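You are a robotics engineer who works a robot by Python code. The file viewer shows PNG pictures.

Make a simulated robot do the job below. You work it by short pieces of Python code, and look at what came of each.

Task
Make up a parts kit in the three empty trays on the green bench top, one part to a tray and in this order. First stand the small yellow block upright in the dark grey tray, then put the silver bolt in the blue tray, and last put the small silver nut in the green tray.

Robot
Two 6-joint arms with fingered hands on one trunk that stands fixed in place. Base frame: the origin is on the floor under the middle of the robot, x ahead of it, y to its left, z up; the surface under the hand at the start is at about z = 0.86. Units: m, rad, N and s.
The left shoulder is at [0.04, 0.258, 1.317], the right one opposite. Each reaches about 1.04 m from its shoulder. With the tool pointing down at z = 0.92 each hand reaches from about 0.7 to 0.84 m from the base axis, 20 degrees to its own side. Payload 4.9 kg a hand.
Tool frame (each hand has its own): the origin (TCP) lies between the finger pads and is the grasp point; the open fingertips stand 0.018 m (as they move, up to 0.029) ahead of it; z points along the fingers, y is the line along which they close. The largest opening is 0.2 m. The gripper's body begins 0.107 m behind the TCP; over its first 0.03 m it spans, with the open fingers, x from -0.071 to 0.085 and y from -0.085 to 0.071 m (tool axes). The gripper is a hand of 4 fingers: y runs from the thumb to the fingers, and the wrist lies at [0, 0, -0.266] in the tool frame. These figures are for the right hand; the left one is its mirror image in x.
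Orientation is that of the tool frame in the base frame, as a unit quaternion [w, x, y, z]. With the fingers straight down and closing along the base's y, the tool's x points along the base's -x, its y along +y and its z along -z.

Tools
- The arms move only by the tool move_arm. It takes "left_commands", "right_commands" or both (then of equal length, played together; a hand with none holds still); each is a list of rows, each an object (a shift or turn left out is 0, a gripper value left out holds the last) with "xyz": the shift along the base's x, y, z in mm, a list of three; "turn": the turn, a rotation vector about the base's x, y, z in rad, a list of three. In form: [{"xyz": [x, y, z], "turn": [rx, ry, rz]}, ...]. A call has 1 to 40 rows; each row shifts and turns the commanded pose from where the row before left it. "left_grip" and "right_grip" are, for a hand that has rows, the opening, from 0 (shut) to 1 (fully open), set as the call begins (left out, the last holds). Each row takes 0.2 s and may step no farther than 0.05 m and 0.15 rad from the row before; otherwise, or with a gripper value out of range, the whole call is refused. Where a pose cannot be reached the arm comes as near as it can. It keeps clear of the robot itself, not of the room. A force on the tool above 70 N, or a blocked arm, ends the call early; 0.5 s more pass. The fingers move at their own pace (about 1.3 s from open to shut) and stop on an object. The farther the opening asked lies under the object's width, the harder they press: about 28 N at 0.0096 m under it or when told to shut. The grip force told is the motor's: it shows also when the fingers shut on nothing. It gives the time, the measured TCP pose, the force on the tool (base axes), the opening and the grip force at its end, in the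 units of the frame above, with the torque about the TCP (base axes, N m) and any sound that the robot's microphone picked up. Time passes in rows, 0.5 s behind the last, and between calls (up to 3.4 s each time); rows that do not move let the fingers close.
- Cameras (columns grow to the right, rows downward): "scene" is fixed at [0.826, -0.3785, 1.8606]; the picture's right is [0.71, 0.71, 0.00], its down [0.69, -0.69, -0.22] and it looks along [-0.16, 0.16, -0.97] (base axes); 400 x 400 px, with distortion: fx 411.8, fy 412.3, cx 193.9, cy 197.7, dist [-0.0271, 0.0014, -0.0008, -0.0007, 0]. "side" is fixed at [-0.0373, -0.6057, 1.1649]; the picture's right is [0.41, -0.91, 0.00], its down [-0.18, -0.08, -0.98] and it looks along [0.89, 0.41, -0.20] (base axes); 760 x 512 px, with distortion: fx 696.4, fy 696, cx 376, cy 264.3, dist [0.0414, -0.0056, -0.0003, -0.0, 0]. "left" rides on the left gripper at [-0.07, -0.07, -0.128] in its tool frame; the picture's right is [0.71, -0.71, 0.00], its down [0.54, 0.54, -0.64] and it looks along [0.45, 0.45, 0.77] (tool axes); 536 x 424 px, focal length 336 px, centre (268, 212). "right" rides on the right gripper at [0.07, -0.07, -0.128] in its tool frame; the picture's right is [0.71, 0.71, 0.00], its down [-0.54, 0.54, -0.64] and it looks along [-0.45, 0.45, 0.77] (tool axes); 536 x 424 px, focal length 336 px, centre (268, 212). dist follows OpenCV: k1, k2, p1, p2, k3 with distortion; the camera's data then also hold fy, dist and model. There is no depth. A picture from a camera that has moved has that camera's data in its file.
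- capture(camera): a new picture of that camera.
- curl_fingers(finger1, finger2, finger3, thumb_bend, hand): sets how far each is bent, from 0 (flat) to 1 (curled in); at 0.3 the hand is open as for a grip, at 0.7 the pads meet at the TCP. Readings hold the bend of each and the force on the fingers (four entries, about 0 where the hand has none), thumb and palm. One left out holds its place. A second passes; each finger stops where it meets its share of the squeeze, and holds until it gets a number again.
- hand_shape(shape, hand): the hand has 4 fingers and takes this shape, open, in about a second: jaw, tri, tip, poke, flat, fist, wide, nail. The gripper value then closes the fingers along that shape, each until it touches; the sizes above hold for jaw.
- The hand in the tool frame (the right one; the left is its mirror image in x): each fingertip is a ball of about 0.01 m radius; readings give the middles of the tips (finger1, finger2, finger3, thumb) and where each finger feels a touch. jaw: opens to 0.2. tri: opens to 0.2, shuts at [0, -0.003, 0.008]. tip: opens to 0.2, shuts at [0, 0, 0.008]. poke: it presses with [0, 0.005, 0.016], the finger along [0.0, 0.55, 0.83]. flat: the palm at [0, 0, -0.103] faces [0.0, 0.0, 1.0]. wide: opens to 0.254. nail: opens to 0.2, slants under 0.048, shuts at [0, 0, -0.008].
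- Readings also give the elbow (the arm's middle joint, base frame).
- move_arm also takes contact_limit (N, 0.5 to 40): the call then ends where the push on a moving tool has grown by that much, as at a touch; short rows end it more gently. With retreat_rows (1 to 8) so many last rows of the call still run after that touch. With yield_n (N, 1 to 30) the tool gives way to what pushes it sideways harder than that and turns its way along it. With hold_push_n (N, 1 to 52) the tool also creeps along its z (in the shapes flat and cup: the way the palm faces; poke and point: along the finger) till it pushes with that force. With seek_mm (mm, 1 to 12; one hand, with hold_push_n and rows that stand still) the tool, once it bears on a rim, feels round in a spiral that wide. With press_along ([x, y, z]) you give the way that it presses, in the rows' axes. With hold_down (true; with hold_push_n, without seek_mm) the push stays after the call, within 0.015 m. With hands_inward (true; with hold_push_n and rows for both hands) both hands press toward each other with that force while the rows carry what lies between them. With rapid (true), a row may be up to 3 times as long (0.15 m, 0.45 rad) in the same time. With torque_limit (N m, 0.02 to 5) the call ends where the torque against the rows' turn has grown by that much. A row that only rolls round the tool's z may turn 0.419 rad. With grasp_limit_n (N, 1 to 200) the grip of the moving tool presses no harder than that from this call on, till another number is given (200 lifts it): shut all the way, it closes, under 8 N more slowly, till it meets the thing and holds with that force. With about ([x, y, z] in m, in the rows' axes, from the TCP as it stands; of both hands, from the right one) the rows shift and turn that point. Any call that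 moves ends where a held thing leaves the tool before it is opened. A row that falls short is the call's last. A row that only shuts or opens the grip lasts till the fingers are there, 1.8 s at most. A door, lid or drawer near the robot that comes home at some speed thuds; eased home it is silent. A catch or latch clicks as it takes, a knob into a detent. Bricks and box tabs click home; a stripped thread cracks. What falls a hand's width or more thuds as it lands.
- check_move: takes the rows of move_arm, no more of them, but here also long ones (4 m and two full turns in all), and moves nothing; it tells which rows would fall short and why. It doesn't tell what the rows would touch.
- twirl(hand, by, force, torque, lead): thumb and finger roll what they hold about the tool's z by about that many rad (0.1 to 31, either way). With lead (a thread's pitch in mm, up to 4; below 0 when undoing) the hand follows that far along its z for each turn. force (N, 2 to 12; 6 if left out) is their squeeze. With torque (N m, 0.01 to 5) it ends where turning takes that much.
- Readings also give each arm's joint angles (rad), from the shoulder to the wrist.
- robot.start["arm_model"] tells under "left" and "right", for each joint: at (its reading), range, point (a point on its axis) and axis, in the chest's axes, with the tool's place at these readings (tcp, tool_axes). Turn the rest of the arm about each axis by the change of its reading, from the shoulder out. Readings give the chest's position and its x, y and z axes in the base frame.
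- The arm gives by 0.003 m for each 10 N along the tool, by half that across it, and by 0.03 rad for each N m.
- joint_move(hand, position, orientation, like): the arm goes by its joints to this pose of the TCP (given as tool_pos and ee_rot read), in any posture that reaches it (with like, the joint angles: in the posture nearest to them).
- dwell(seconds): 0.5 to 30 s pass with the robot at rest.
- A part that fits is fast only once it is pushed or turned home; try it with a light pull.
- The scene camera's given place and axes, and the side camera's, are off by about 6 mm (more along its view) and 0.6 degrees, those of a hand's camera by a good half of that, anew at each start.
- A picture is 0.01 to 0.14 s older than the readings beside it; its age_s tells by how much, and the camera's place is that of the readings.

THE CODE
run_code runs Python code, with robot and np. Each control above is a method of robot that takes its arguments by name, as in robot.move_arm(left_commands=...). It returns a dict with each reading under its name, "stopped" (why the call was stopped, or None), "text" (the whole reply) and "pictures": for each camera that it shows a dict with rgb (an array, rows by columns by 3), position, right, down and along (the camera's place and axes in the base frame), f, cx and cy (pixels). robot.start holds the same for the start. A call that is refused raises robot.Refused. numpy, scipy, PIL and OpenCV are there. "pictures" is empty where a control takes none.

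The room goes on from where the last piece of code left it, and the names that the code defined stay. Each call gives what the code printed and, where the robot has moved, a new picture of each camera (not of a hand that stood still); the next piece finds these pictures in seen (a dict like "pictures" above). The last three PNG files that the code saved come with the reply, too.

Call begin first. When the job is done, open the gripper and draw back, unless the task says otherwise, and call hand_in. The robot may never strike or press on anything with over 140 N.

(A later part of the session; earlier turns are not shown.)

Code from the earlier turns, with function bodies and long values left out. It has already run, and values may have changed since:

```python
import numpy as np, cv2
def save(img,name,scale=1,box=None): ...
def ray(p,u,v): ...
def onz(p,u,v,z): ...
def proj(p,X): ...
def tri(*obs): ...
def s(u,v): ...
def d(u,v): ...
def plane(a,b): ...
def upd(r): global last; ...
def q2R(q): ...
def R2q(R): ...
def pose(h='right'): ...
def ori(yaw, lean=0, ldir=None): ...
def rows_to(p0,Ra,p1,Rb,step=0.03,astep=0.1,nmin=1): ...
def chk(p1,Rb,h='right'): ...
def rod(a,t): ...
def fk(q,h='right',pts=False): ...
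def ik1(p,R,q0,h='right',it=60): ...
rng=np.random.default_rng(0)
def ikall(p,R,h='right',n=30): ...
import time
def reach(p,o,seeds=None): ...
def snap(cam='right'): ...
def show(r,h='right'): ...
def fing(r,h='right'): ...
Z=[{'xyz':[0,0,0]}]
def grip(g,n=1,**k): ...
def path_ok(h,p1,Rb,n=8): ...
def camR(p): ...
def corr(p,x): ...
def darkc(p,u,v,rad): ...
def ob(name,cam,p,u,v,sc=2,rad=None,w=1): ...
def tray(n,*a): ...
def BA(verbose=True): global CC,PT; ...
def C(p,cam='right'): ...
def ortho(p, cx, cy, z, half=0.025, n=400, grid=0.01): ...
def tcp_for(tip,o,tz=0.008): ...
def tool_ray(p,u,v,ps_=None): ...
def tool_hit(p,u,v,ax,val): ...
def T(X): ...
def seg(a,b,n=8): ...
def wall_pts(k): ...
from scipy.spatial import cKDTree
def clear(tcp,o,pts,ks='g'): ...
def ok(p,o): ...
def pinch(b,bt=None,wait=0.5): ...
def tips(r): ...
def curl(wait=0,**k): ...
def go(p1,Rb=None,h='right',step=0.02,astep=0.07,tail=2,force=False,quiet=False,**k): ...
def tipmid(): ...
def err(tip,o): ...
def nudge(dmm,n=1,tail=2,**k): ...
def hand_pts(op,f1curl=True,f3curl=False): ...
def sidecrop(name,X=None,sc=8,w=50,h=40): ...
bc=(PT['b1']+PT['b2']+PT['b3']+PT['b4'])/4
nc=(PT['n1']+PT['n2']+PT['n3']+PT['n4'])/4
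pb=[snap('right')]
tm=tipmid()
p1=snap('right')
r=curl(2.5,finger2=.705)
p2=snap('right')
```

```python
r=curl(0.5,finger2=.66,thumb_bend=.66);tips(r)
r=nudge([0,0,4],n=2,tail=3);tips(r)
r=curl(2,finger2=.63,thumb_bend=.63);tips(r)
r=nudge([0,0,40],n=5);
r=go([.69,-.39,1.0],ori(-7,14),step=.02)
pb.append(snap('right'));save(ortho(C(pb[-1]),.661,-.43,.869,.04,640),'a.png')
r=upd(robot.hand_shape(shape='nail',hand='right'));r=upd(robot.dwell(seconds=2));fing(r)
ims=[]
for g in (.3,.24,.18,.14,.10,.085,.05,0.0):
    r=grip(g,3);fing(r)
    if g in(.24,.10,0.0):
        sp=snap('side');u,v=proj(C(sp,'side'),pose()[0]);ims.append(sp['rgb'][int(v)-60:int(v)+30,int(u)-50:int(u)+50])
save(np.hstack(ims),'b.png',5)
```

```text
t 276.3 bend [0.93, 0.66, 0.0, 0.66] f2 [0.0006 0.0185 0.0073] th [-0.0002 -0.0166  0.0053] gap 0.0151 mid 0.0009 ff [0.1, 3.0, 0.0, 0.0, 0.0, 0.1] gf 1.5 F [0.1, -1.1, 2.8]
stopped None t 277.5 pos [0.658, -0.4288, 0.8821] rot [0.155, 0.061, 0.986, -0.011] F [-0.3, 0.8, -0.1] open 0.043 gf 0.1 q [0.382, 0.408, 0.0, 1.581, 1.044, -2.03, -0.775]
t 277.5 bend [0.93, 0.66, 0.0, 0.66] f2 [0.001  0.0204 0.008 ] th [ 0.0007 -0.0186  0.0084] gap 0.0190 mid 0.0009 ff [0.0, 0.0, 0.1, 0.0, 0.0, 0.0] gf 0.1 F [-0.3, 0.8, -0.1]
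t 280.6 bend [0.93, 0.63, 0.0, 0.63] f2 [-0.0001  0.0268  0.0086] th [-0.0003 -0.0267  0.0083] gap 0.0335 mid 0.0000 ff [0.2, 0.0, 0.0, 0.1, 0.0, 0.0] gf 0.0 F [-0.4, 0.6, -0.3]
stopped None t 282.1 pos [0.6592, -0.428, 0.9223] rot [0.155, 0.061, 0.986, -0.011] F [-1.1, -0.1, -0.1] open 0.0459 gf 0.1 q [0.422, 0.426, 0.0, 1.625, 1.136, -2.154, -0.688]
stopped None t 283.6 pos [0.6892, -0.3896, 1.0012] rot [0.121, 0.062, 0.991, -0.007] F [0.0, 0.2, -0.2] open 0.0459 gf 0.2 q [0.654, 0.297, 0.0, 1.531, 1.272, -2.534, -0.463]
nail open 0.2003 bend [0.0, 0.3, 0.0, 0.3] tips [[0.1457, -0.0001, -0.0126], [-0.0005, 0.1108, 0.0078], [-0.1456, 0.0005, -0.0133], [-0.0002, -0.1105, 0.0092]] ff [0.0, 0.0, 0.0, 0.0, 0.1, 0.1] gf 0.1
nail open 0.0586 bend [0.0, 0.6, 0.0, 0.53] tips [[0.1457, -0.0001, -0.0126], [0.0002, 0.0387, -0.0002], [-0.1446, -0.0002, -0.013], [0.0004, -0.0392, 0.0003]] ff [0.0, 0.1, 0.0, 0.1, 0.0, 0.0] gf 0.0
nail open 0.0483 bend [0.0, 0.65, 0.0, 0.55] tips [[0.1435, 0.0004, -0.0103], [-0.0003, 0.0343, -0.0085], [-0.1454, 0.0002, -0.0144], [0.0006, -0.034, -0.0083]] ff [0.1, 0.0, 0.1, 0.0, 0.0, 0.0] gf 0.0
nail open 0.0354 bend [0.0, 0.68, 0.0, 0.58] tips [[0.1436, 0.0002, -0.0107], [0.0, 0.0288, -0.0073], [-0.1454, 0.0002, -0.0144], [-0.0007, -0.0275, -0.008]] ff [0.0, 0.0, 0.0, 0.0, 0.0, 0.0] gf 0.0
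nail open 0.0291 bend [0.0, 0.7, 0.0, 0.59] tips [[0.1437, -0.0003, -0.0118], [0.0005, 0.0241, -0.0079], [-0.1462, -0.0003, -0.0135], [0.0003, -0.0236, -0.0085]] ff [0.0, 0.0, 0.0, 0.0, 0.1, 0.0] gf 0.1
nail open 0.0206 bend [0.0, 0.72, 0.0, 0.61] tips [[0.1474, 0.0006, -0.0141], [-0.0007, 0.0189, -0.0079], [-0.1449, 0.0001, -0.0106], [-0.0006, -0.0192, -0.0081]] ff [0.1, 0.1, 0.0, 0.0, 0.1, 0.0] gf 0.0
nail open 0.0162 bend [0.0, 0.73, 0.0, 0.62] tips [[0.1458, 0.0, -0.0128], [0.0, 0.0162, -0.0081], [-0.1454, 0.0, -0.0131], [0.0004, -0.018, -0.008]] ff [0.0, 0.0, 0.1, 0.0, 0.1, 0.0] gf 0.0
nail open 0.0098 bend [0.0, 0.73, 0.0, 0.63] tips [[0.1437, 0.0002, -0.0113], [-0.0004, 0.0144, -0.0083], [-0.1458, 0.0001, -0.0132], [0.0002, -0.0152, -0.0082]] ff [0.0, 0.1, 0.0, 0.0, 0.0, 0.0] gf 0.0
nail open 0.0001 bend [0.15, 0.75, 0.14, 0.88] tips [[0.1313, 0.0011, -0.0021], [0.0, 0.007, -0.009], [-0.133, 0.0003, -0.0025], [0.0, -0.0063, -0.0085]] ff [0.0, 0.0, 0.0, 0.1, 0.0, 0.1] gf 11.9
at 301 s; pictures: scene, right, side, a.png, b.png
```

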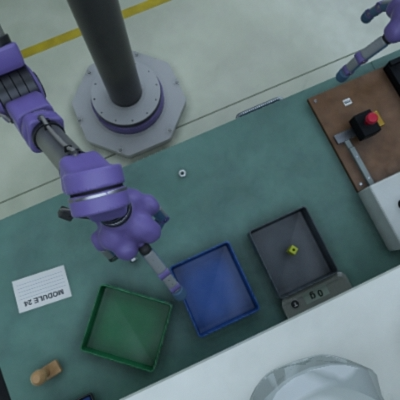

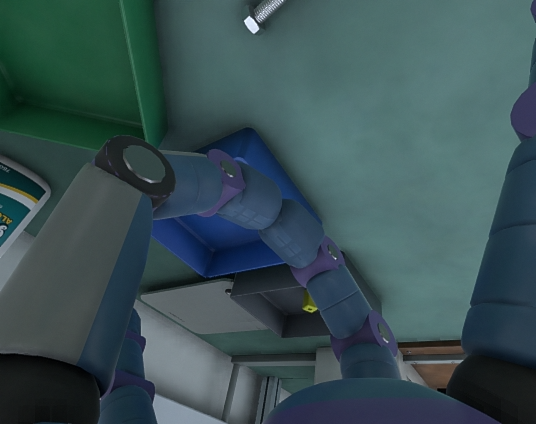

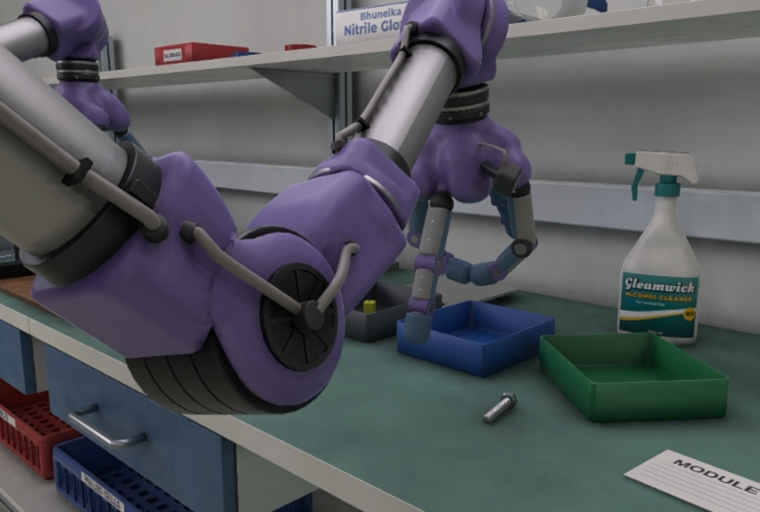

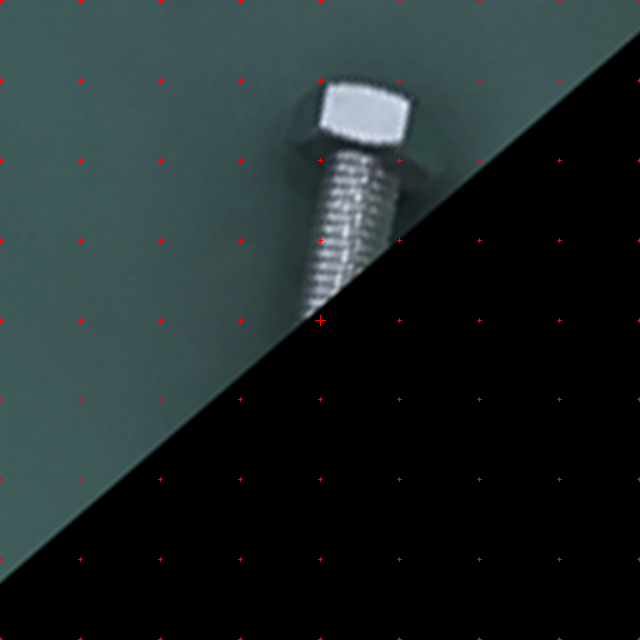

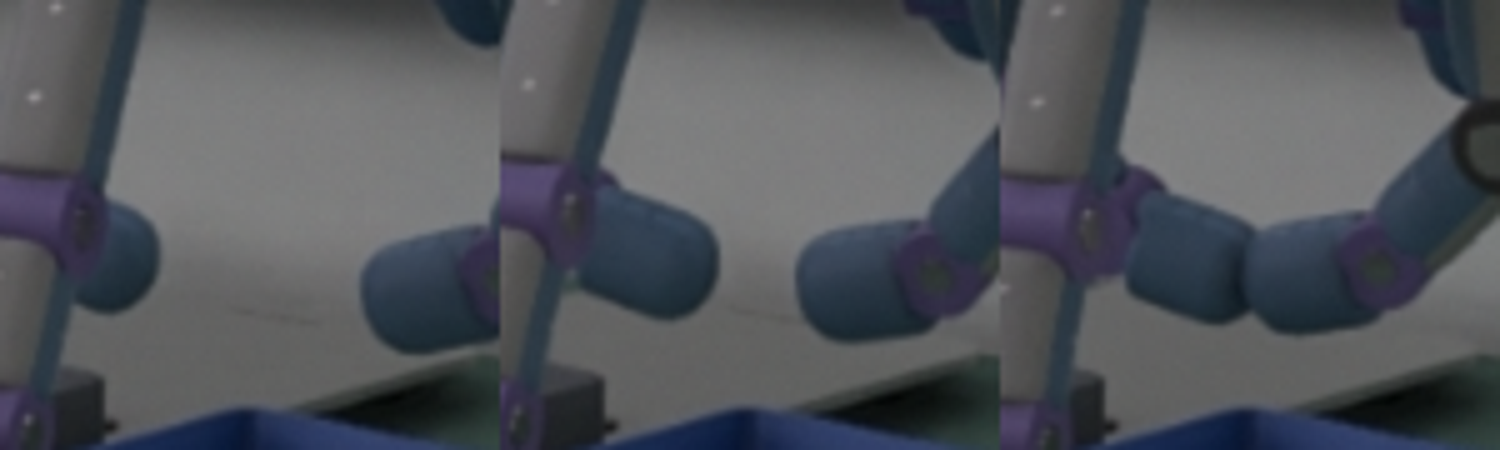

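```python
pr=seen['right']
print('shut th mid',tool_hit(pr,143,163,0,.011),'th dist',tool_hit(pr,230,170,0,.0105),'f2 mid',tool_hit(pr,384,327,0,.011),'f2 dist',tool_hit(pr,333,251,0,.0105))
r=grip(.11,3);r=upd(robot.dwell(seconds=1));fing(r)
pr=snap('right');ps=snap('side')
save(pr['rgb'],'a.png',2);save(ps['rgb'],'b.png',5,(380,130,600,360))
```

```text
shut th mid [ 0.011  -0.0617 -0.0472] th dist [ 0.0105 -0.0324 -0.0177] f2 mid [ 0.011   0.0646 -0.0431] f2 dist [ 0.0105  0.0333 -0.0161]
nail open 0.022 bend [0.0, 0.72, 0.0, 0.61] tips [[0.1439, 0.0005, -0.0112], [-0.0005, 0.0198, -0.0088], [-0.1462, 0.0005, -0.0131], [0.0013, -0.0211, -0.0081]] ff [0.0, 0.1, 0.1, 0.1, 0.1, 0.0] gf 0.1
at 303 s; pictures: scene, right, side, a.png, b.png
```

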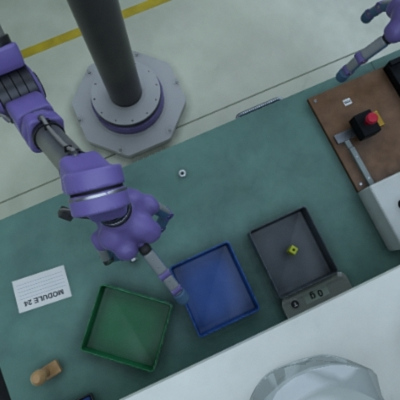

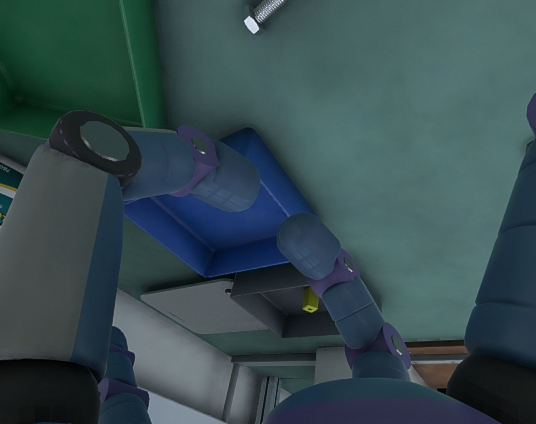

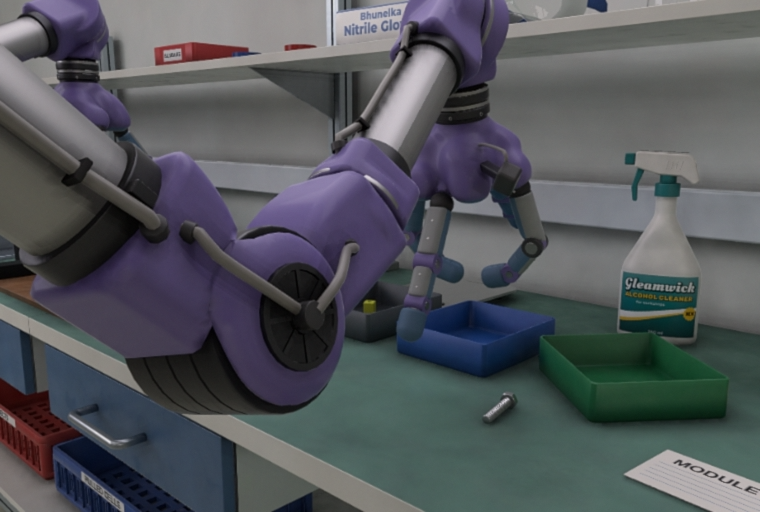

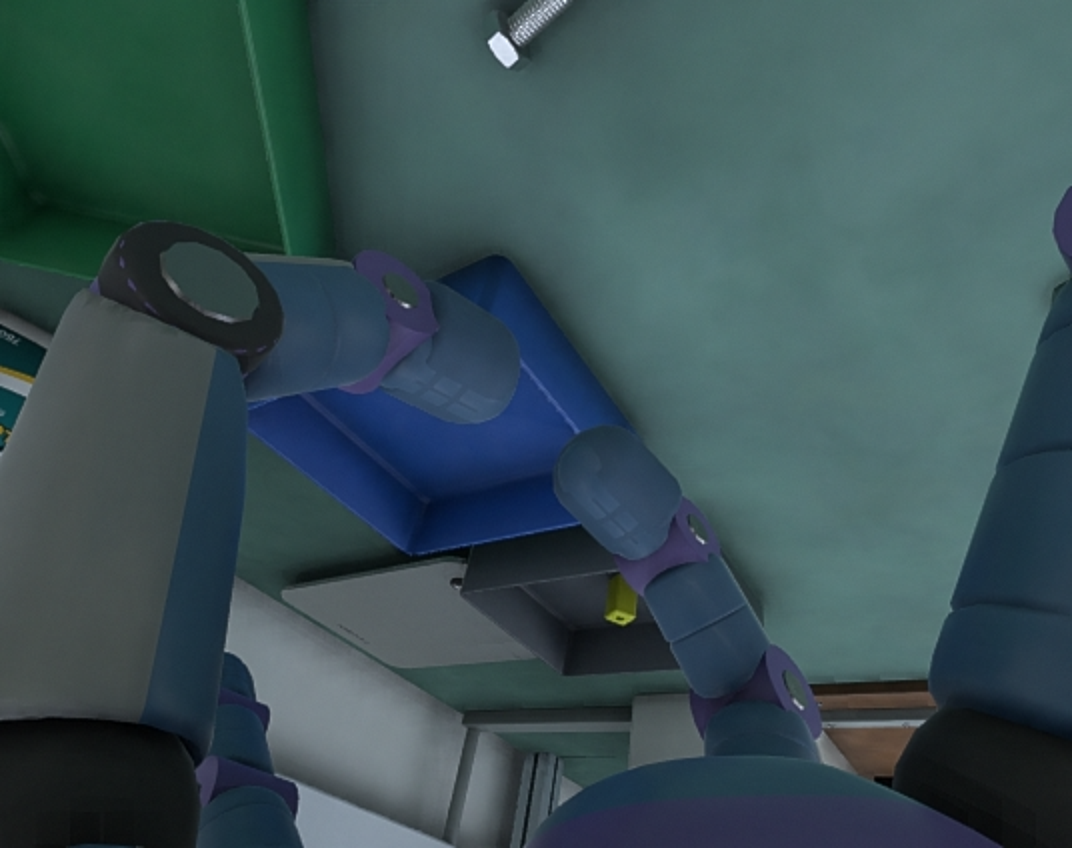

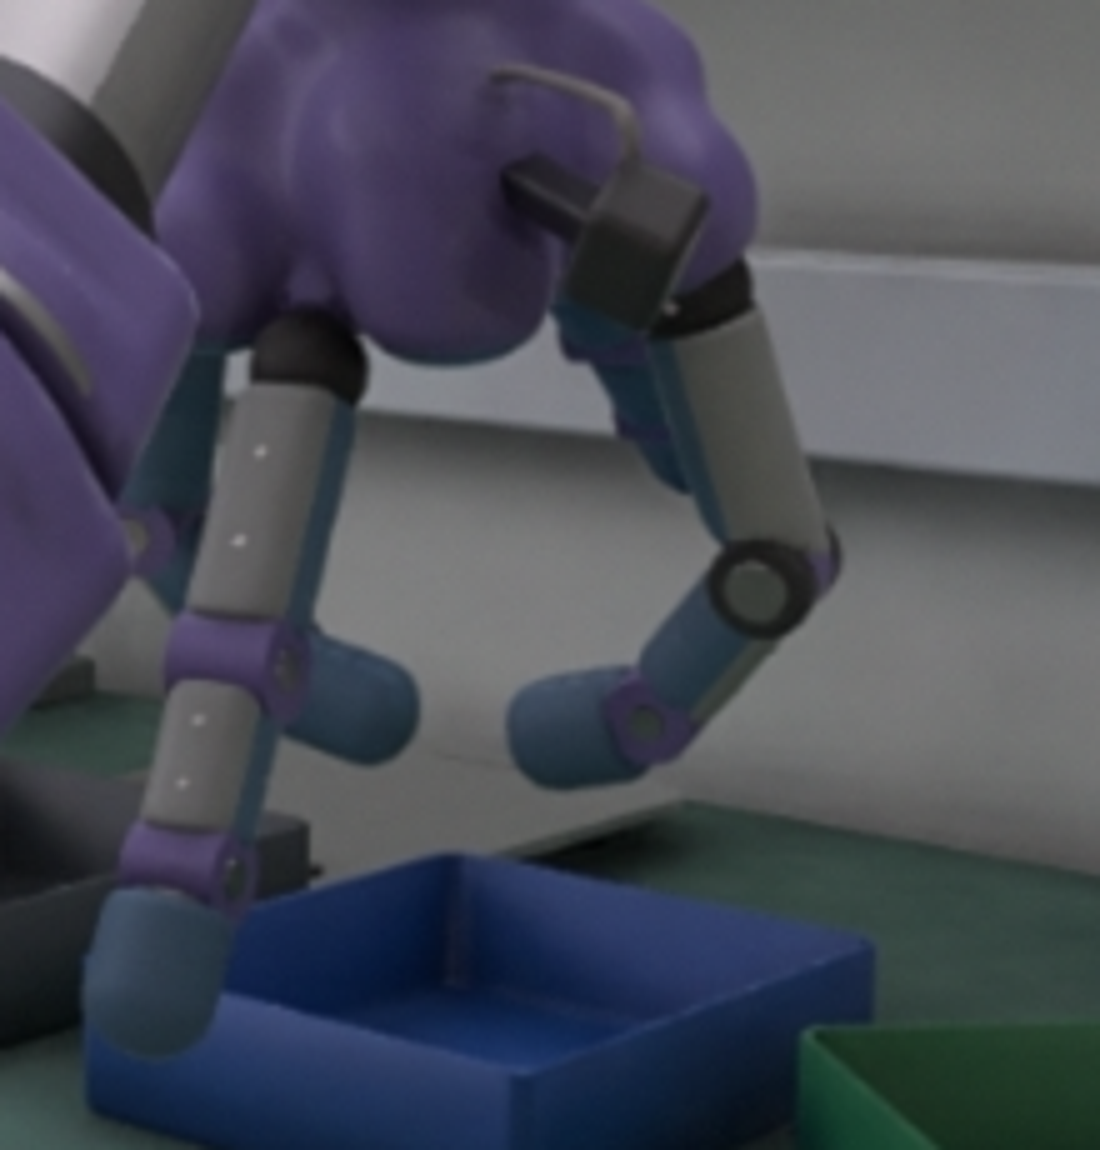

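```python
print('th mid',tool_hit(pr,209/2,281/2,0,.011),'th dist',tool_hit(pr,399/2,290/2,0,.0105),'f2 mid',tool_hit(pr,793/2,689/2,0,.011),'f2 dist',tool_hit(pr,697/2,529/2,0,.0105))
sd=C(ps,'side')
for nm,uv in (('f1 mid',(288,665)),('f1 dist',(236,879))):
    pp,RR=pose();o,r_=ray(sd,380+uv[0]/5,130+uv[1]/5);o=RR.inv().apply(o-pp);r_=RR.inv().apply(r_);print(nm,o+r_*(-.011-o[1])/r_[1])
def nail_pts(op,both=True):
    t=op/2+.0095;m=.064+(t-.007)*.75;pts=[]
    for sg in(1,-1):
        for dx in(-.002,.002):
            pts+=seg([dx,sg*t,-.008],[dx,sg*(t+.026),-.018],5)+seg([dx,sg*(t+.026),-.018],[dx,sg*m,-.048])+seg([dx,sg*m,-.048],[dx,sg*.055,-.108])
            pts+=seg([sg*.055,dx,-.108],[sg*.145,dx,-.012],20)
            if both:pts+=seg([sg*.055,dx,-.108],[sg*.097,dx,-.058])+seg([sg*.097,dx,-.058],[sg*.132,dx,-.002],10)
    return np.array(pts)
WALL=cKDTree(np.vstack([wall_pts(k) for k in 'gbn']))
def inside(k,X):
    c=np.array([PT[k+str(i)][:2] for i in(1,2,3,4)]);ds=[]
    cen=c.mean(0)
    for i in range(4):
        e=c[(i+1)%4]-c[i];n=np.array([e[1],-e[0]])/np.linalg.norm(e)
        if n@(cen-c[i])<0:n=-n
        ds.append((X[:,:2]-c[i])@n)
    return np.min(ds,0)
ZB=.861;ZF=.865
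def evalpose(x,y,z,o,pts,k):
    tc=np.array([x,y,z])-o.apply([0,0,-.008]);X=tc+o.apply(pts)
    cw=WALL.query(X)[0].min()-.0115-.002
    ins=np.max([inside(kk,X) for kk in 'gbn'],0)>0
    cf=(X[:,2]-np.where(ins,ZF,ZB)).min()-.0105
    wr=np.linalg.norm(tc+o.apply([0,0,-.266])-[.04,-.258,1.317])
    return cw,cf,wr,tc
q=np.array([1.1,0.1,0,.3,.5,-1.5,-1]);print('wrist dist at q4=.3',np.linalg.norm(fk(q,'right',True)[2][5]-[.04,-.258,1.317]))
from scipy.optimize import differential_evolution
def opt(k,pts,yawr,half,cmin=.005,seed=0):
    c=bc if k=='b' else nc
    def f(v):
        x,y,z,yaw,L,az=v;o=ori(yaw,L,az);cw,cf,wr,tc=evalpose(x,y,z,o,pts,k)
        ends=np.array([x,y,z])+o.apply([[half,0,0],[-half,0,0]])
        return z+20*(max(0,cmin-cw)+max(0,.002-cf)+max(0,wr-WMAX)+max(0,.018-inside(k,ends).min()))
    s_=differential_evolution(f,[(c[0]-.07,c[0]+.03),(c[1]-.06,c[1]+.06),(.875,.93),yawr,(0,25),(-70,60)],seed=seed,maxiter=60,popsize=12,polish=False)
    x,y,z,yaw,L,az=s_.x;return s_.x.round(4),round(s_.fun,4),np.round(evalpose(x,y,z,ori(yaw,L,az),pts,k)[:3],4)
WMAX=np.linalg.norm(fk(q,'right',True)[2][5]-[.04,-.258,1.317])
for yr in ((-90,-45),(-45,0),(0,45),(45,90)):
    print('b',yr,opt('b',nail_pts(.02),yr,.035));print('n',yr,opt('n',nail_pts(.027),yr,.01))
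```

```text
th mid [ 0.011  -0.0728 -0.049 ] th dist [ 0.0105 -0.0475 -0.0176] f2 mid [ 0.011   0.0723 -0.0487] f2 dist [ 0.0105  0.0456 -0.017 ]
f1 mid [ 0.0949 -0.011  -0.0623]
f1 dist [ 0.1238 -0.011  -0.0307]
wrist dist at q4=.3 0.7722592415073253
b (-90, -45) (array([  0.8356,  -0.3501,   0.9041, -58.1803,  11.3063, -20.2061]), np.float64(0.9041), array([0.0052, 0.0061, 0.7687]))
n (-90, -45) (array([  0.7756,  -0.5179,   0.8979, -48.9362,  10.0454,  -7.8954]), np.float64(0.8979), array([0.0057, 0.0029, 0.7544]))
b (-45, 0) (array([  0.8399,  -0.3279,   0.9003, -29.2496,  12.1939,  12.7527]), np.float64(0.9019), array([0.0055, 0.0019, 0.769 ]))
n (-45, 0) (array([  0.8013,  -0.5089,   0.8968, -42.2942,  23.7654,  29.753 ]), np.float64(0.8968), array([0.0088, 0.0026, 0.7587]))
b (0, 45) (array([ 0.8437, -0.3517,  0.9033, 28.9105, 12.7827, -7.917 ]), np.float64(0.9033), array([0.0056, 0.0023, 0.7693]))
n (0, 45) (array([ 0.7682, -0.5622,  0.9013, 17.3392,  9.388 , -0.9151]), np.float64(0.9013), array([0.0069, 0.0033, 0.7673]))
b (45, 90) (array([ 0.8638, -0.3473,  0.9076, 45.2863, 18.0467, -6.9031]), np.float64(0.9076), array([0.0065, 0.0049, 0.7665]))
n (45, 90) (array([ 0.7879, -0.5628,  0.8975, 57.2095, 15.1965, -2.8281]), np.float64(0.8975), array([0.005 , 0.0025, 0.7634]))
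at 303 s; pictures: none, as the robot has not moved
```

```python
from scipy.optimize import minimize
def minz(x,y,o,pts,k,cmin):
    lo,hi=.872,.935
    for _ in range(9):
        m=(lo+hi)/2;cw,cf,wr,tc=evalpose(x,y,m,o,pts,k)
        if cw>cmin and cf>.0015:hi=m
        else:lo=m
    return hi
def opt2(k,pts,half,cmin=.004,n=14):
    c=bc if k=='b' else nc;res=[]
    def f(v):
        x,y=c[0]+v[0]*.001,c[1]+v[1]*.001;yaw,lx,ly=v[2:];o=ori(yaw,np.hypot(lx,ly),np.degrees(np.arctan2(ly,lx)))
        z=minz(x,y,o,pts,k,cmin);wr=evalpose(x,y,z,o,pts,k)[2]
        ends=np.array([x,y,z])+o.apply([[half,0,0],[-half,0,0]])
        return z+3*(max(0,wr-WMAX)+max(0,.02-inside(k,ends).min()))+1e-5*np.hypot(lx,ly)
    cand=[np.array([rng.uniform(-50,10),rng.uniform(-25,25),rng.uniform(-90,90),rng.uniform(0,20),rng.uniform(-15,15)]) for _ in range(700)]
    cand.sort(key=f)
    for v in cand[:n]:
        s_=minimize(f,v,method='Nelder-Mead',options=dict(maxfev=350,initial_simplex=np.vstack([v,v+np.diag([6,6,8,3,3])])))
        res.append((s_.fun,s_.x))
    res.sort(key=lambda a:a[0])
    for fv,v in res[:5]:print(k,round(fv,4),'xy',(c[:2]+v[:2]*.001).round(4),'yaw %.1f lean %.1f az %.1f'%(v[2],np.hypot(v[3],v[4]),np.degrees(np.arctan2(v[4],v[3]))))
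t=time.time()
opt2('b',nail_pts(.02,False),.035,n=8);opt2('n',nail_pts(.027,False),.01,n=8);print(time.time()-t)
for yaw in range(-10,12,2):
    print(yaw,[np.round(evalpose(x,-.4325+(.661-x)*.16,.8715,ori(yaw),nail_pts(.022,b_),'b')[0],4) for x in (.661,.655) for b_ in (False,True)])
```

```text
b 0.8848 xy [ 0.8666 -0.3387] yaw -68.4 lean 21.6 az 22.4
b 0.8856 xy [ 0.8713 -0.3279] yaw -54.9 lean 22.4 az 19.0
b 0.8877 xy [ 0.8567 -0.3285] yaw -50.7 lean 16.6 az 13.8
b 0.8901 xy [ 0.8683 -0.3649] yaw 39.0 lean 21.6 az -29.1
b 0.892 xy [ 0.8462 -0.3611] yaw 16.8 lean 17.3 az -42.3
n 0.8823 xy [ 0.7889 -0.5125] yaw -41.5 lean 13.3 az 26.2
n 0.8839 xy [ 0.7833 -0.5097] yaw -41.3 lean 10.2 az 14.4
n 0.884 xy [ 0.7765 -0.5144] yaw -42.5 lean 6.2 az -19.9
n 0.8842 xy [ 0.7758 -0.5132] yaw -43.8 lean 6.0 az -20.4
n 0.8849 xy [ 0.7744 -0.5123] yaw -45.8 lean 5.6 az -24.2
21.50080943107605
-10 [np.float64(-0.0124), np.float64(-0.0124), np.float64(-0.0116), np.float64(-0.0116)]
-8 [np.float64(-0.0123), np.float64(-0.0123), np.float64(-0.0084), np.float64(-0.0084)]
-6 [np.float64(-0.0086), np.float64(-0.0086), np.float64(-0.0059), np.float64(-0.0059)]
-4 [np.float64(-0.0058), np.float64(-0.0058), np.float64(-0.0024), np.float64(-0.0024)]
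-2 [np.float64(-0.0021), np.float64(-0.0021), np.float64(0.0014), np.float64(0.0014)]
0 [np.float64(0.0019), np.float64(0.0019), np.float64(0.0056), np.float64(0.0056)]
2 [np.float64(0.0061), np.float64(0.0061), np.float64(0.0096), np.float64(0.0096)]
4 [np.float64(0.004), np.float64(0.004), np.float64(0.005), np.float64(0.005)]
6 [np.float64(-0.0004), np.float64(-0.0004), np.float64(0.0006), np.float64(0.0006)]
8 [np.float64(-0.0045), np.float64(-0.0045), np.float64(-0.0035), np.float64(-0.0035)]
10 [np.float64(-0.0078), np.float64(-0.0078), np.float64(-0.0071), np.float64(-0.0071)]
at 303 s; pictures: none, as the robot has not moved
```

```python
def ntcp(pin,o): return np.array(pin)-o.apply([0,0,-.008])
op_=ori(2.5)
r=go(ntcp([.659,-.432,.95],ori(2.5,6)),ori(2.5,6),step=.015)
r=go(ntcp([.659,-.432,.925],ori(2.5,1)),ori(2.5,1),step=.01)
pb.append(snap('right'));save(ortho(C(pb[-1]),.659,-.432,.8685,.04,800),'a.png')
sc_=snap('scene');save(sc_['rgb'],'b.png',6,(80,210,230,360))
```

```text
stopped None t 305.1 pos [0.6602, -0.4318, 0.9417] rot [0.053, -0.023, 0.998, 0.001] F [0.1, -0.5, -0.7] open 0.022 gf 0.1 q [0.609, 0.387, 0.0, 1.424, 1.363, -2.513, -0.679]
stopped None t 306.1 pos [0.6572, -0.4326, 0.9164] rot [0.01, -0.023, 1.0, 0.0] F [0.3, 0.3, -0.7] open 0.022 gf 0.1 q [0.648, 0.351, 0.0, 1.309, 1.326, -2.546, -0.691]
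at 306 s; pictures: scene, right, side, a.png, b.png
```

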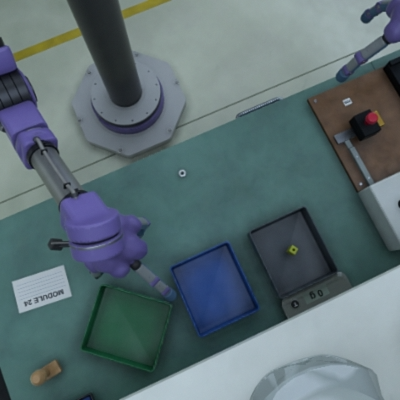

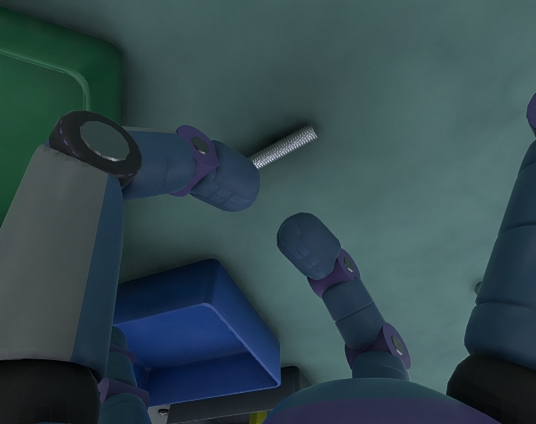

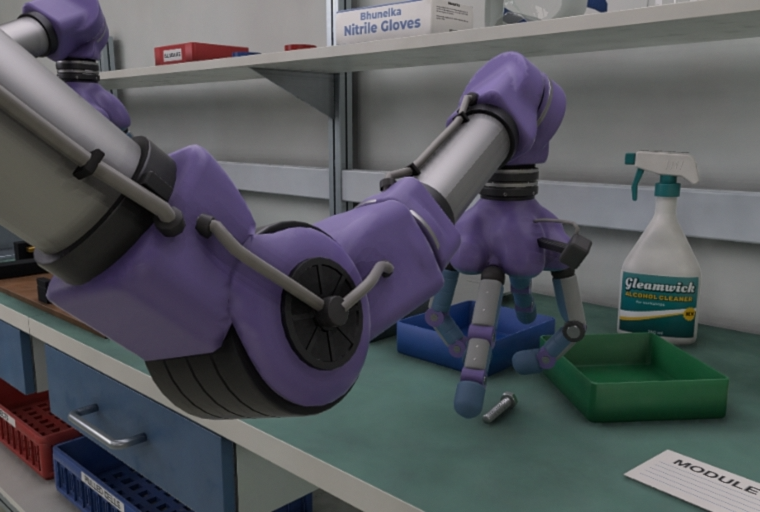

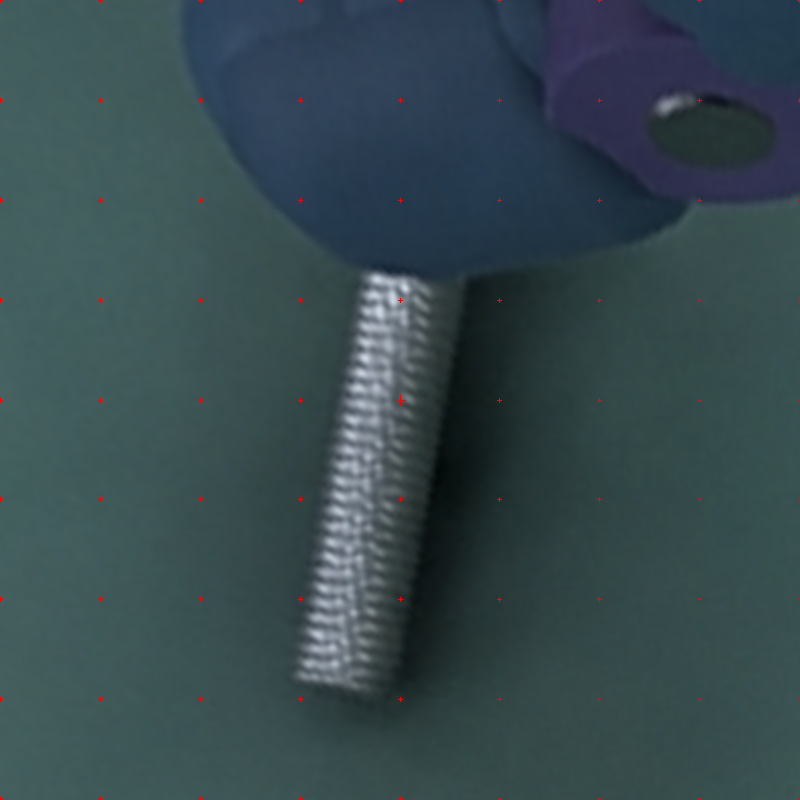

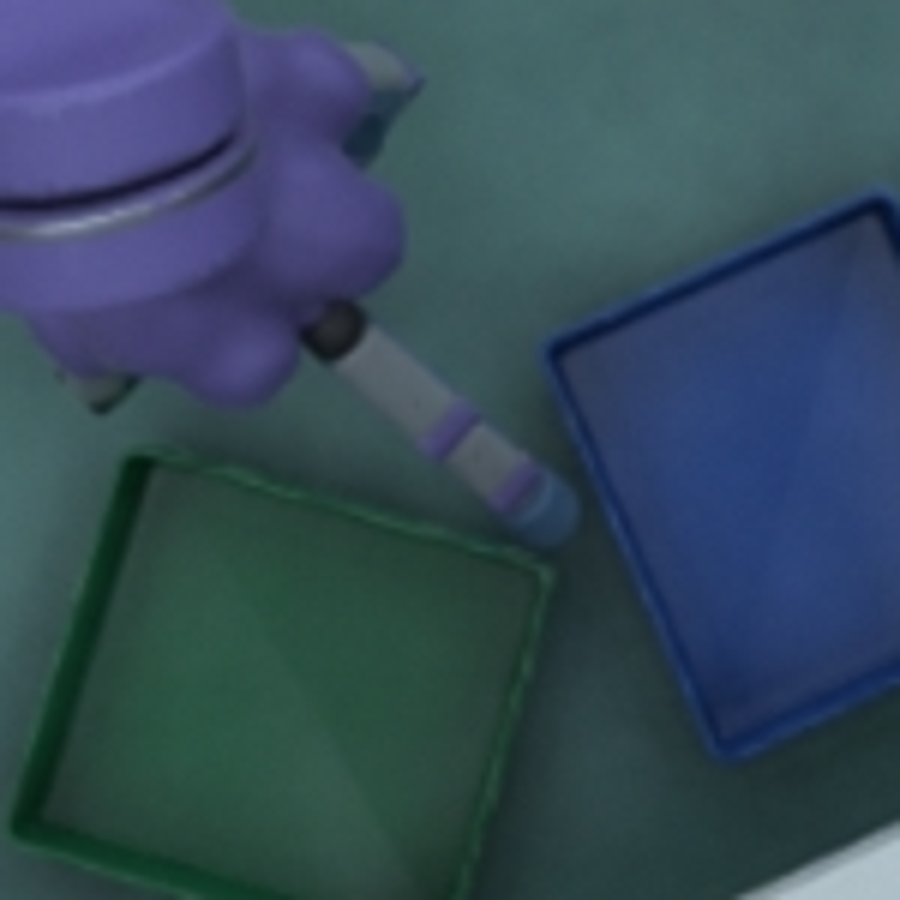

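```python
op_=ori(3.0)
r=go(ntcp([.661,-.4318,.90],op_),op_,step=.005,contact_limit=2.5);print(r['right_finger forces'])
if not r['stopped']:
    r=go(ntcp([.661,-.4318,.878],op_),op_,step=.004,contact_limit=2.5);print(r['right_finger forces'],r.get('right_touch'))
pp,RR=pose();print(pp+RR.apply([0,0,-.008]),np.degrees((RR*op_.inv()).as_rotvec()))
p1=snap('right');save(ortho(C(p1),.661,-.4318,.8685,.04,640),'a.png')
sc_=snap('scene');save(sc_['rgb'],'b.png',6,(80,210,230,360))
sidecrop('c.png',sc=6,w=80,h=60)
```

```text
stopped None t 307.7 pos [0.6623, -0.4307, 0.8925] rot [-0.004, -0.023, 1.0, 0.001] F [-0.3, -0.5, 0.0] open 0.022 gf 0.1 q [0.658, 0.33, 0.0, 1.232, 1.232, -2.463, -0.773]
[0.0, 0.0, 0.1, 0.0, 0.0, 0.0]
stopped None t 309.5 pos [0.6615, -0.4321, 0.8697] rot [0.003, -0.028, 1.0, 0.001] F [-0.3, -0.4, 0.6] open 0.022 gf 0.1 q [0.628, 0.33, 0.0, 1.22, 1.164, -2.365, -0.855]
[0.0, 0.0, 0.0, 0.0, 0.0, 0.0] None
[ 0.6615 -0.4321  0.8777] [ 0.1235 -0.3405  0.2077]
at 310 s; pictures: scene, right, side, a.png, b.png, c.png
```

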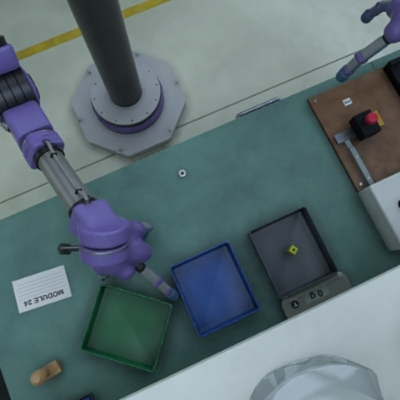

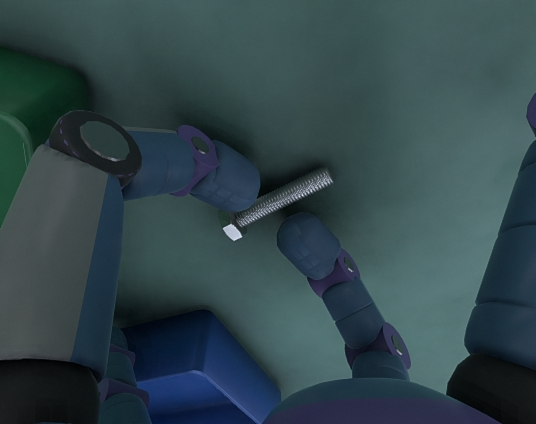

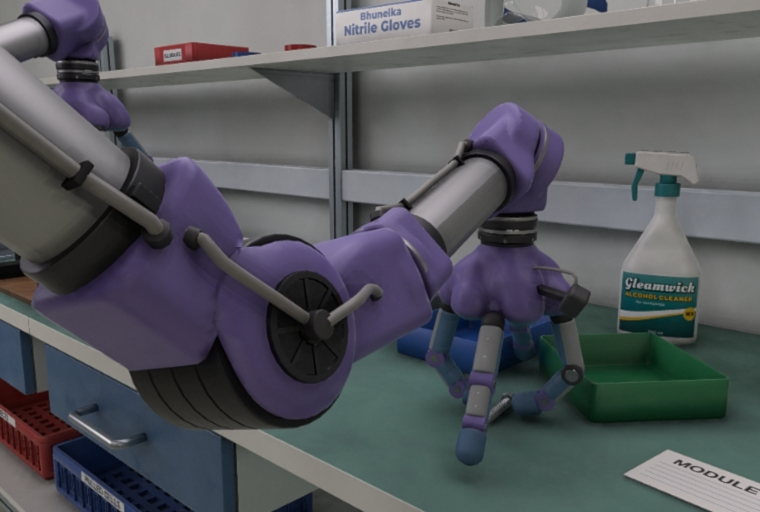

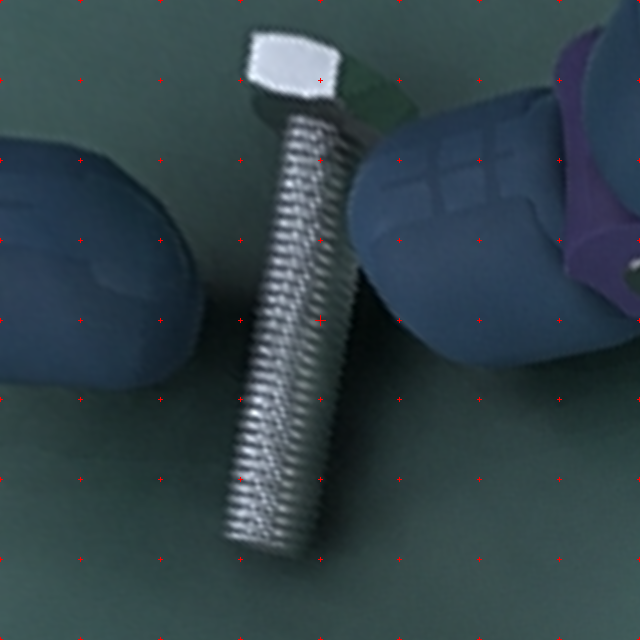

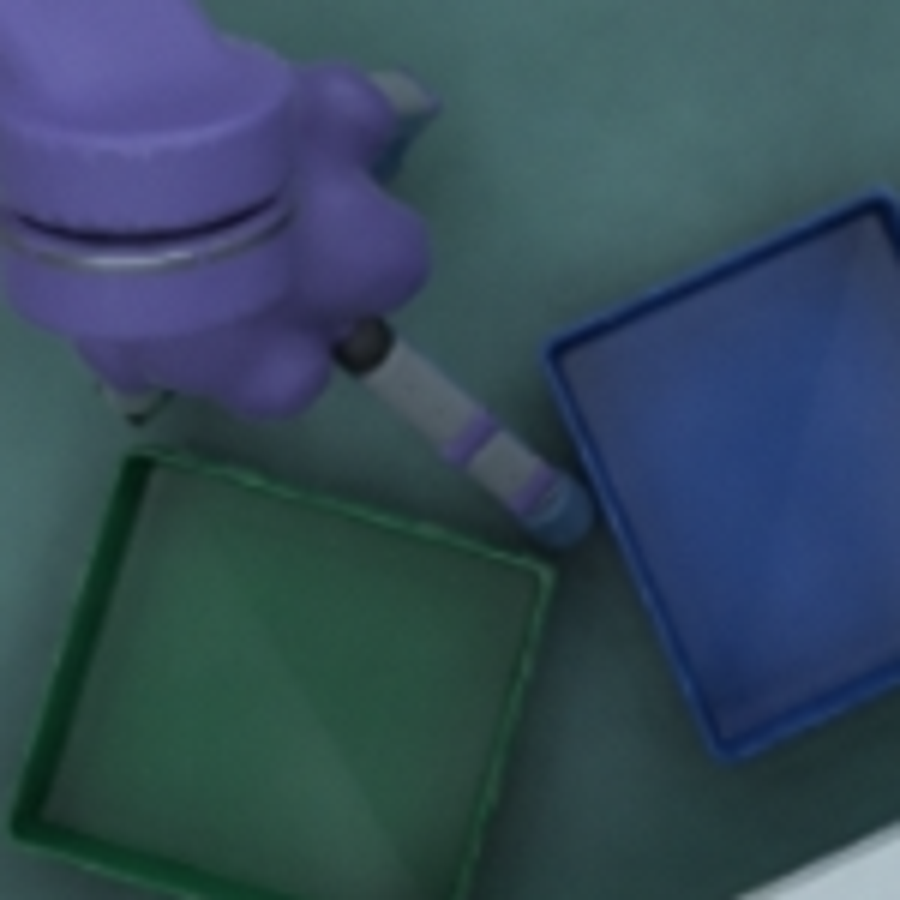

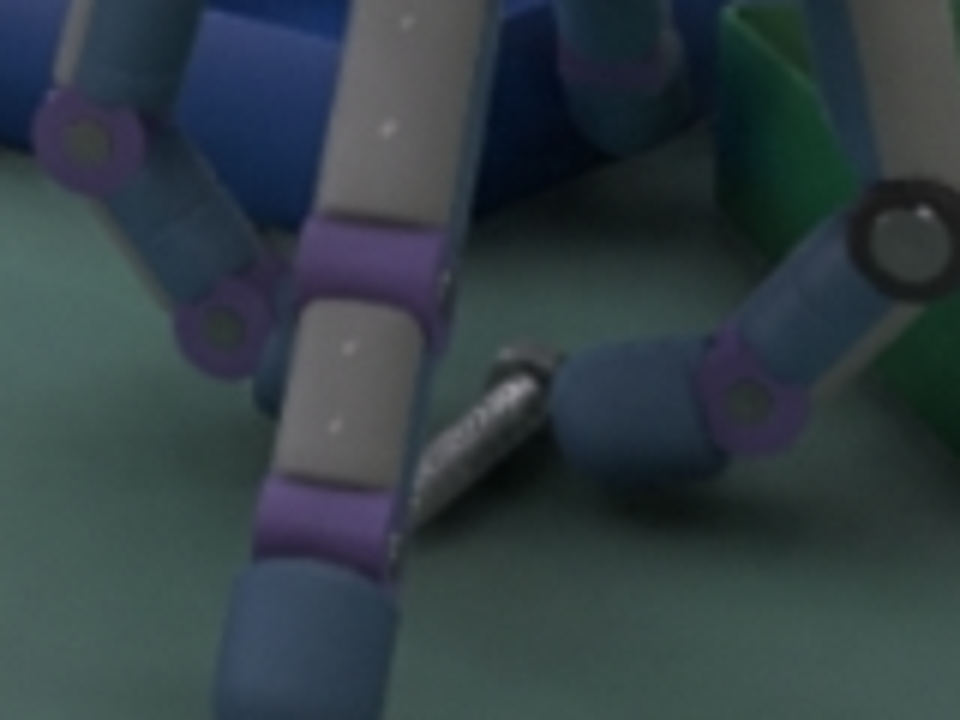

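```python
r=upd(robot.move_arm(right_commands=[{'xyz':[-.5,1.2,0],'turn':[0,0.004,-0.012]}]+Z*2));show(r)
r=upd(robot.move_arm(right_commands=Z*10,hold_push_n=3));show(r);fing(r);print(r.get('right_touch'),r.get('right_mean force'))
p1=snap('right')
r=upd(robot.move_arm(right_commands=Z*8,right_grip=0.0,grasp_limit_n=5,hold_push_n=3));show(r);fing(r);print(r.get('right_touch'),r.get('right_mean force'))
p2=snap('right');save(np.hstack([p1['rgb'][120:280,180:380],p2['rgb'][120:280,180:380]]),'a.png',4)
sidecrop('c.png',sc=6,w=80,h=60)
```

```text
stopped None t 310.2 pos [0.6616, -0.4309, 0.8709] rot [0.002, -0.023, 1.0, 0.0] F [0.0, -0.5, -1.2] open 0.022 gf 0.1 q [0.628, 0.326, 0.0, 1.223, 1.164, -2.367, -0.843]
stopped None t 312.4 pos [0.6611, -0.4304, 0.8607] rot [0.002, -0.023, 1.0, 0.0] F [-1.6, 1.1, 2.4] open 0.0225 gf 0.0 q [0.621, 0.325, 0.0, 1.21, 1.136, -2.334, -0.869]
nail open 0.0225 bend [0.0, 0.72, 0.0, 0.6] tips [[0.1439, 0.0005, -0.0112], [-0.0005, 0.0198, -0.0088], [-0.1462, 0.0005, -0.0131], [0.0013, -0.0211, -0.0081]] ff [0.1, 1.2, 0.0, 0.0, 1.5, 0.0] gf 0.0
[None, [0.0009, 0.0201, 0.0009], None, [-0.0007, -0.0202, 0.0009]] [-0.04, -0.09, 0.74]
stopped None t 314.4 pos [0.6608, -0.4319, 0.8634] rot [0.002, -0.023, 1.0, 0.0] F [-0.3, -0.8, 5.6] open 0.0069 gf 4.9 q [0.628, 0.325, 0.0, 1.206, 1.141, -2.342, -0.866]
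nail open 0.0069 bend [0.1, 0.74, 0.13, 0.63] tips [[0.1357, 0.0, -0.0049], [0.0003, 0.0123, -0.0076], [-0.1342, 0.0003, -0.0044], [0.0, -0.0115, -0.0082]] ff [3.8, 3.4, 3.0, 0.0, 3.2, 0.0] gf 4.9
[[0.1356, -0.0003, 0.0022], [0.001, 0.005, -0.0074], [-0.1345, 0.0, 0.0043], [-0.0007, -0.0048, -0.0067]] [-0.57, 0.12, 4.23]
at 314 s; pictures: scene, right, side, a.png, c.png
```

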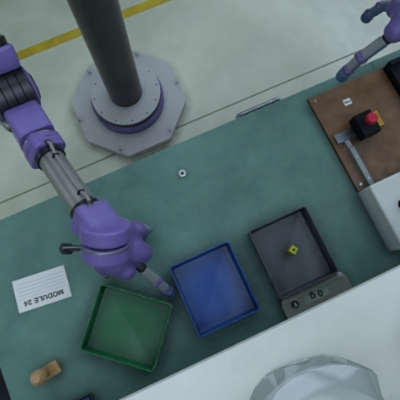

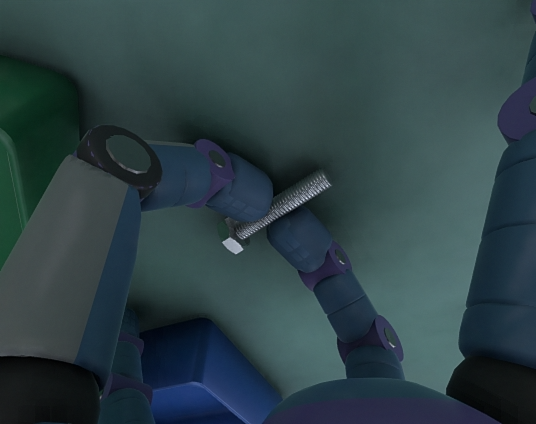

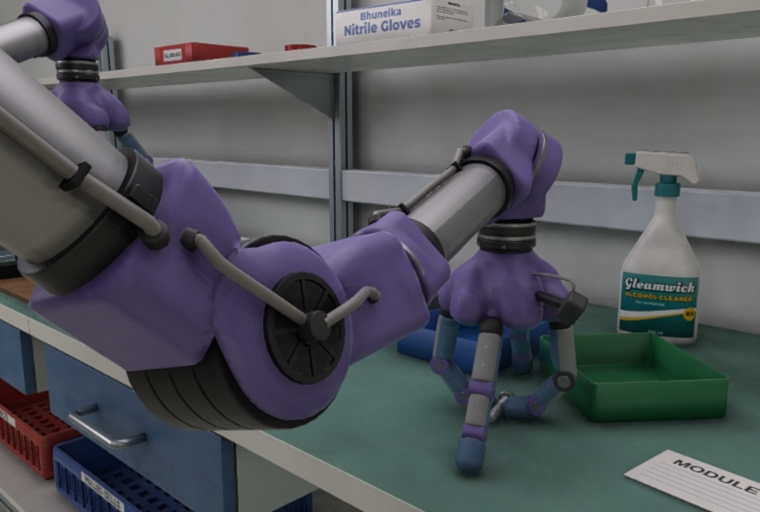

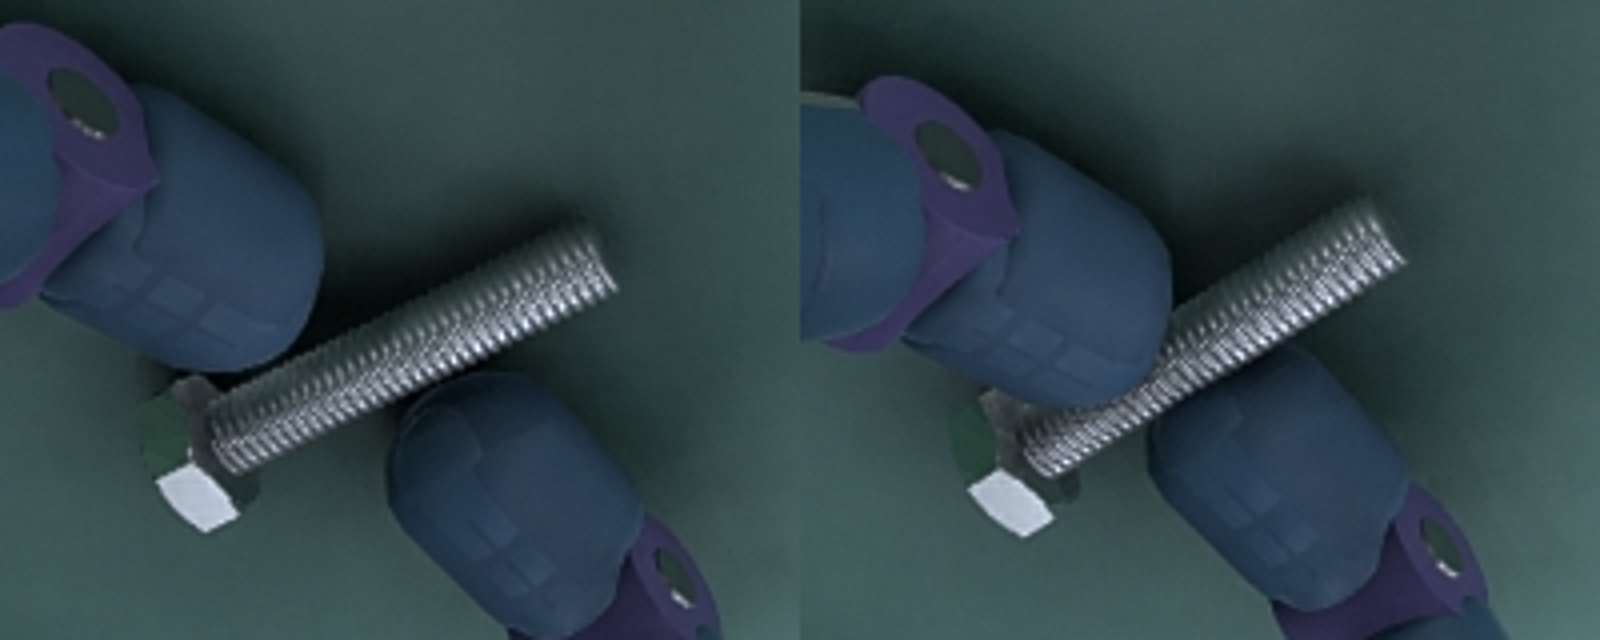

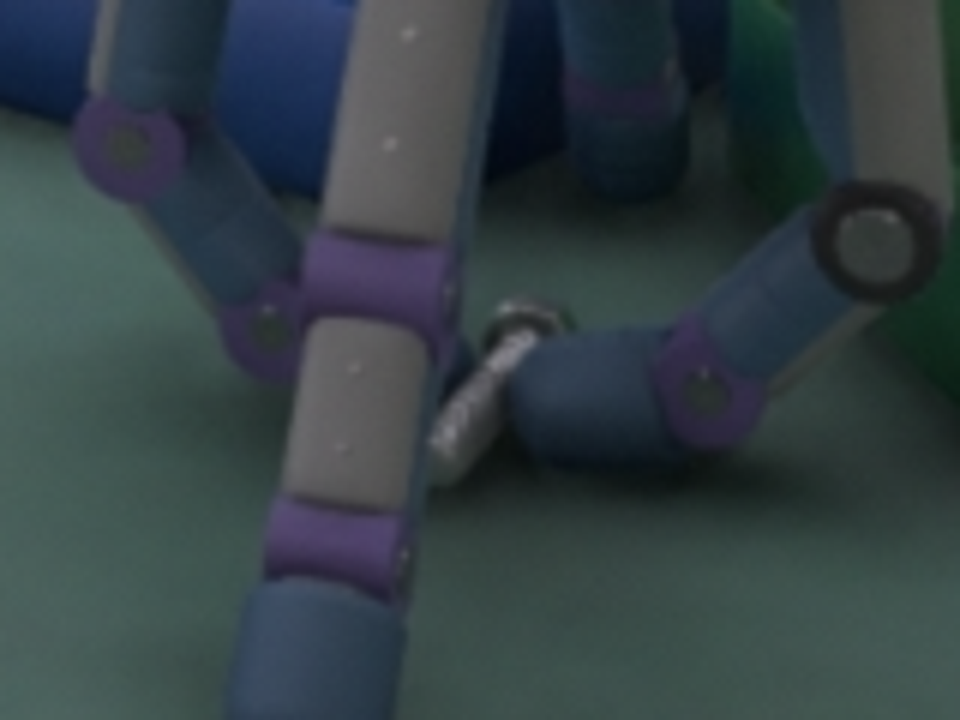

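```python
r=nudge([0,0,12],n=2,tail=4);fing(r);print(r.get('right_touch'),r.get('right_mean force'))
r=upd(robot.dwell(seconds=2));fing(r);print(r.get('right_touch'),r.get('right_mean force'))
p3=snap('right');save(np.hstack([p2['rgb'][120:280,180:380],p3['rgb'][120:280,180:380]]),'a.png',4)
sidecrop('c.png',sc=6,w=80,h=60)
```

```text
stopped None t 315.7 pos [0.6613, -0.4324, 0.8718] rot [0.002, -0.023, 1.0, 0.001] F [0.4, 0.0, -0.7] open 0.0069 gf 5.2 q [0.632, 0.328, 0.0, 1.225, 1.171, -2.377, -0.836]
nail open 0.0069 bend [0.15, 0.74, 0.22, 0.63] tips [[0.1303, -0.0004, -0.0001], [0.0003, 0.0123, -0.0076], [-0.1219, 0.0003, 0.0037], [0.0, -0.0115, -0.0082]] ff [0.0, 3.4, 0.0, 0.0, 3.4, 0.0] gf 5.2
[None, [0.0015, 0.0056, -0.0068], None, [-0.0018, -0.0046, -0.0068]] [0.2, -0.28, -0.21]
nail open 0.0069 bend [0.15, 0.74, 0.22, 0.63] tips [[0.1303, -0.0004, -0.0001], [0.0003, 0.0123, -0.0076], [-0.1219, 0.0003, 0.0037], [0.0, -0.0115, -0.0082]] ff [0.0, 3.3, 0.0, 0.1, 3.2, 0.0] gf 5.1
[None, [0.0005, 0.0051, -0.0072], None, [-0.0013, -0.0045, -0.0067]] [-0.1, 0.0, -0.35]
at 318 s; pictures: scene, right, side, a.png, c.png
```

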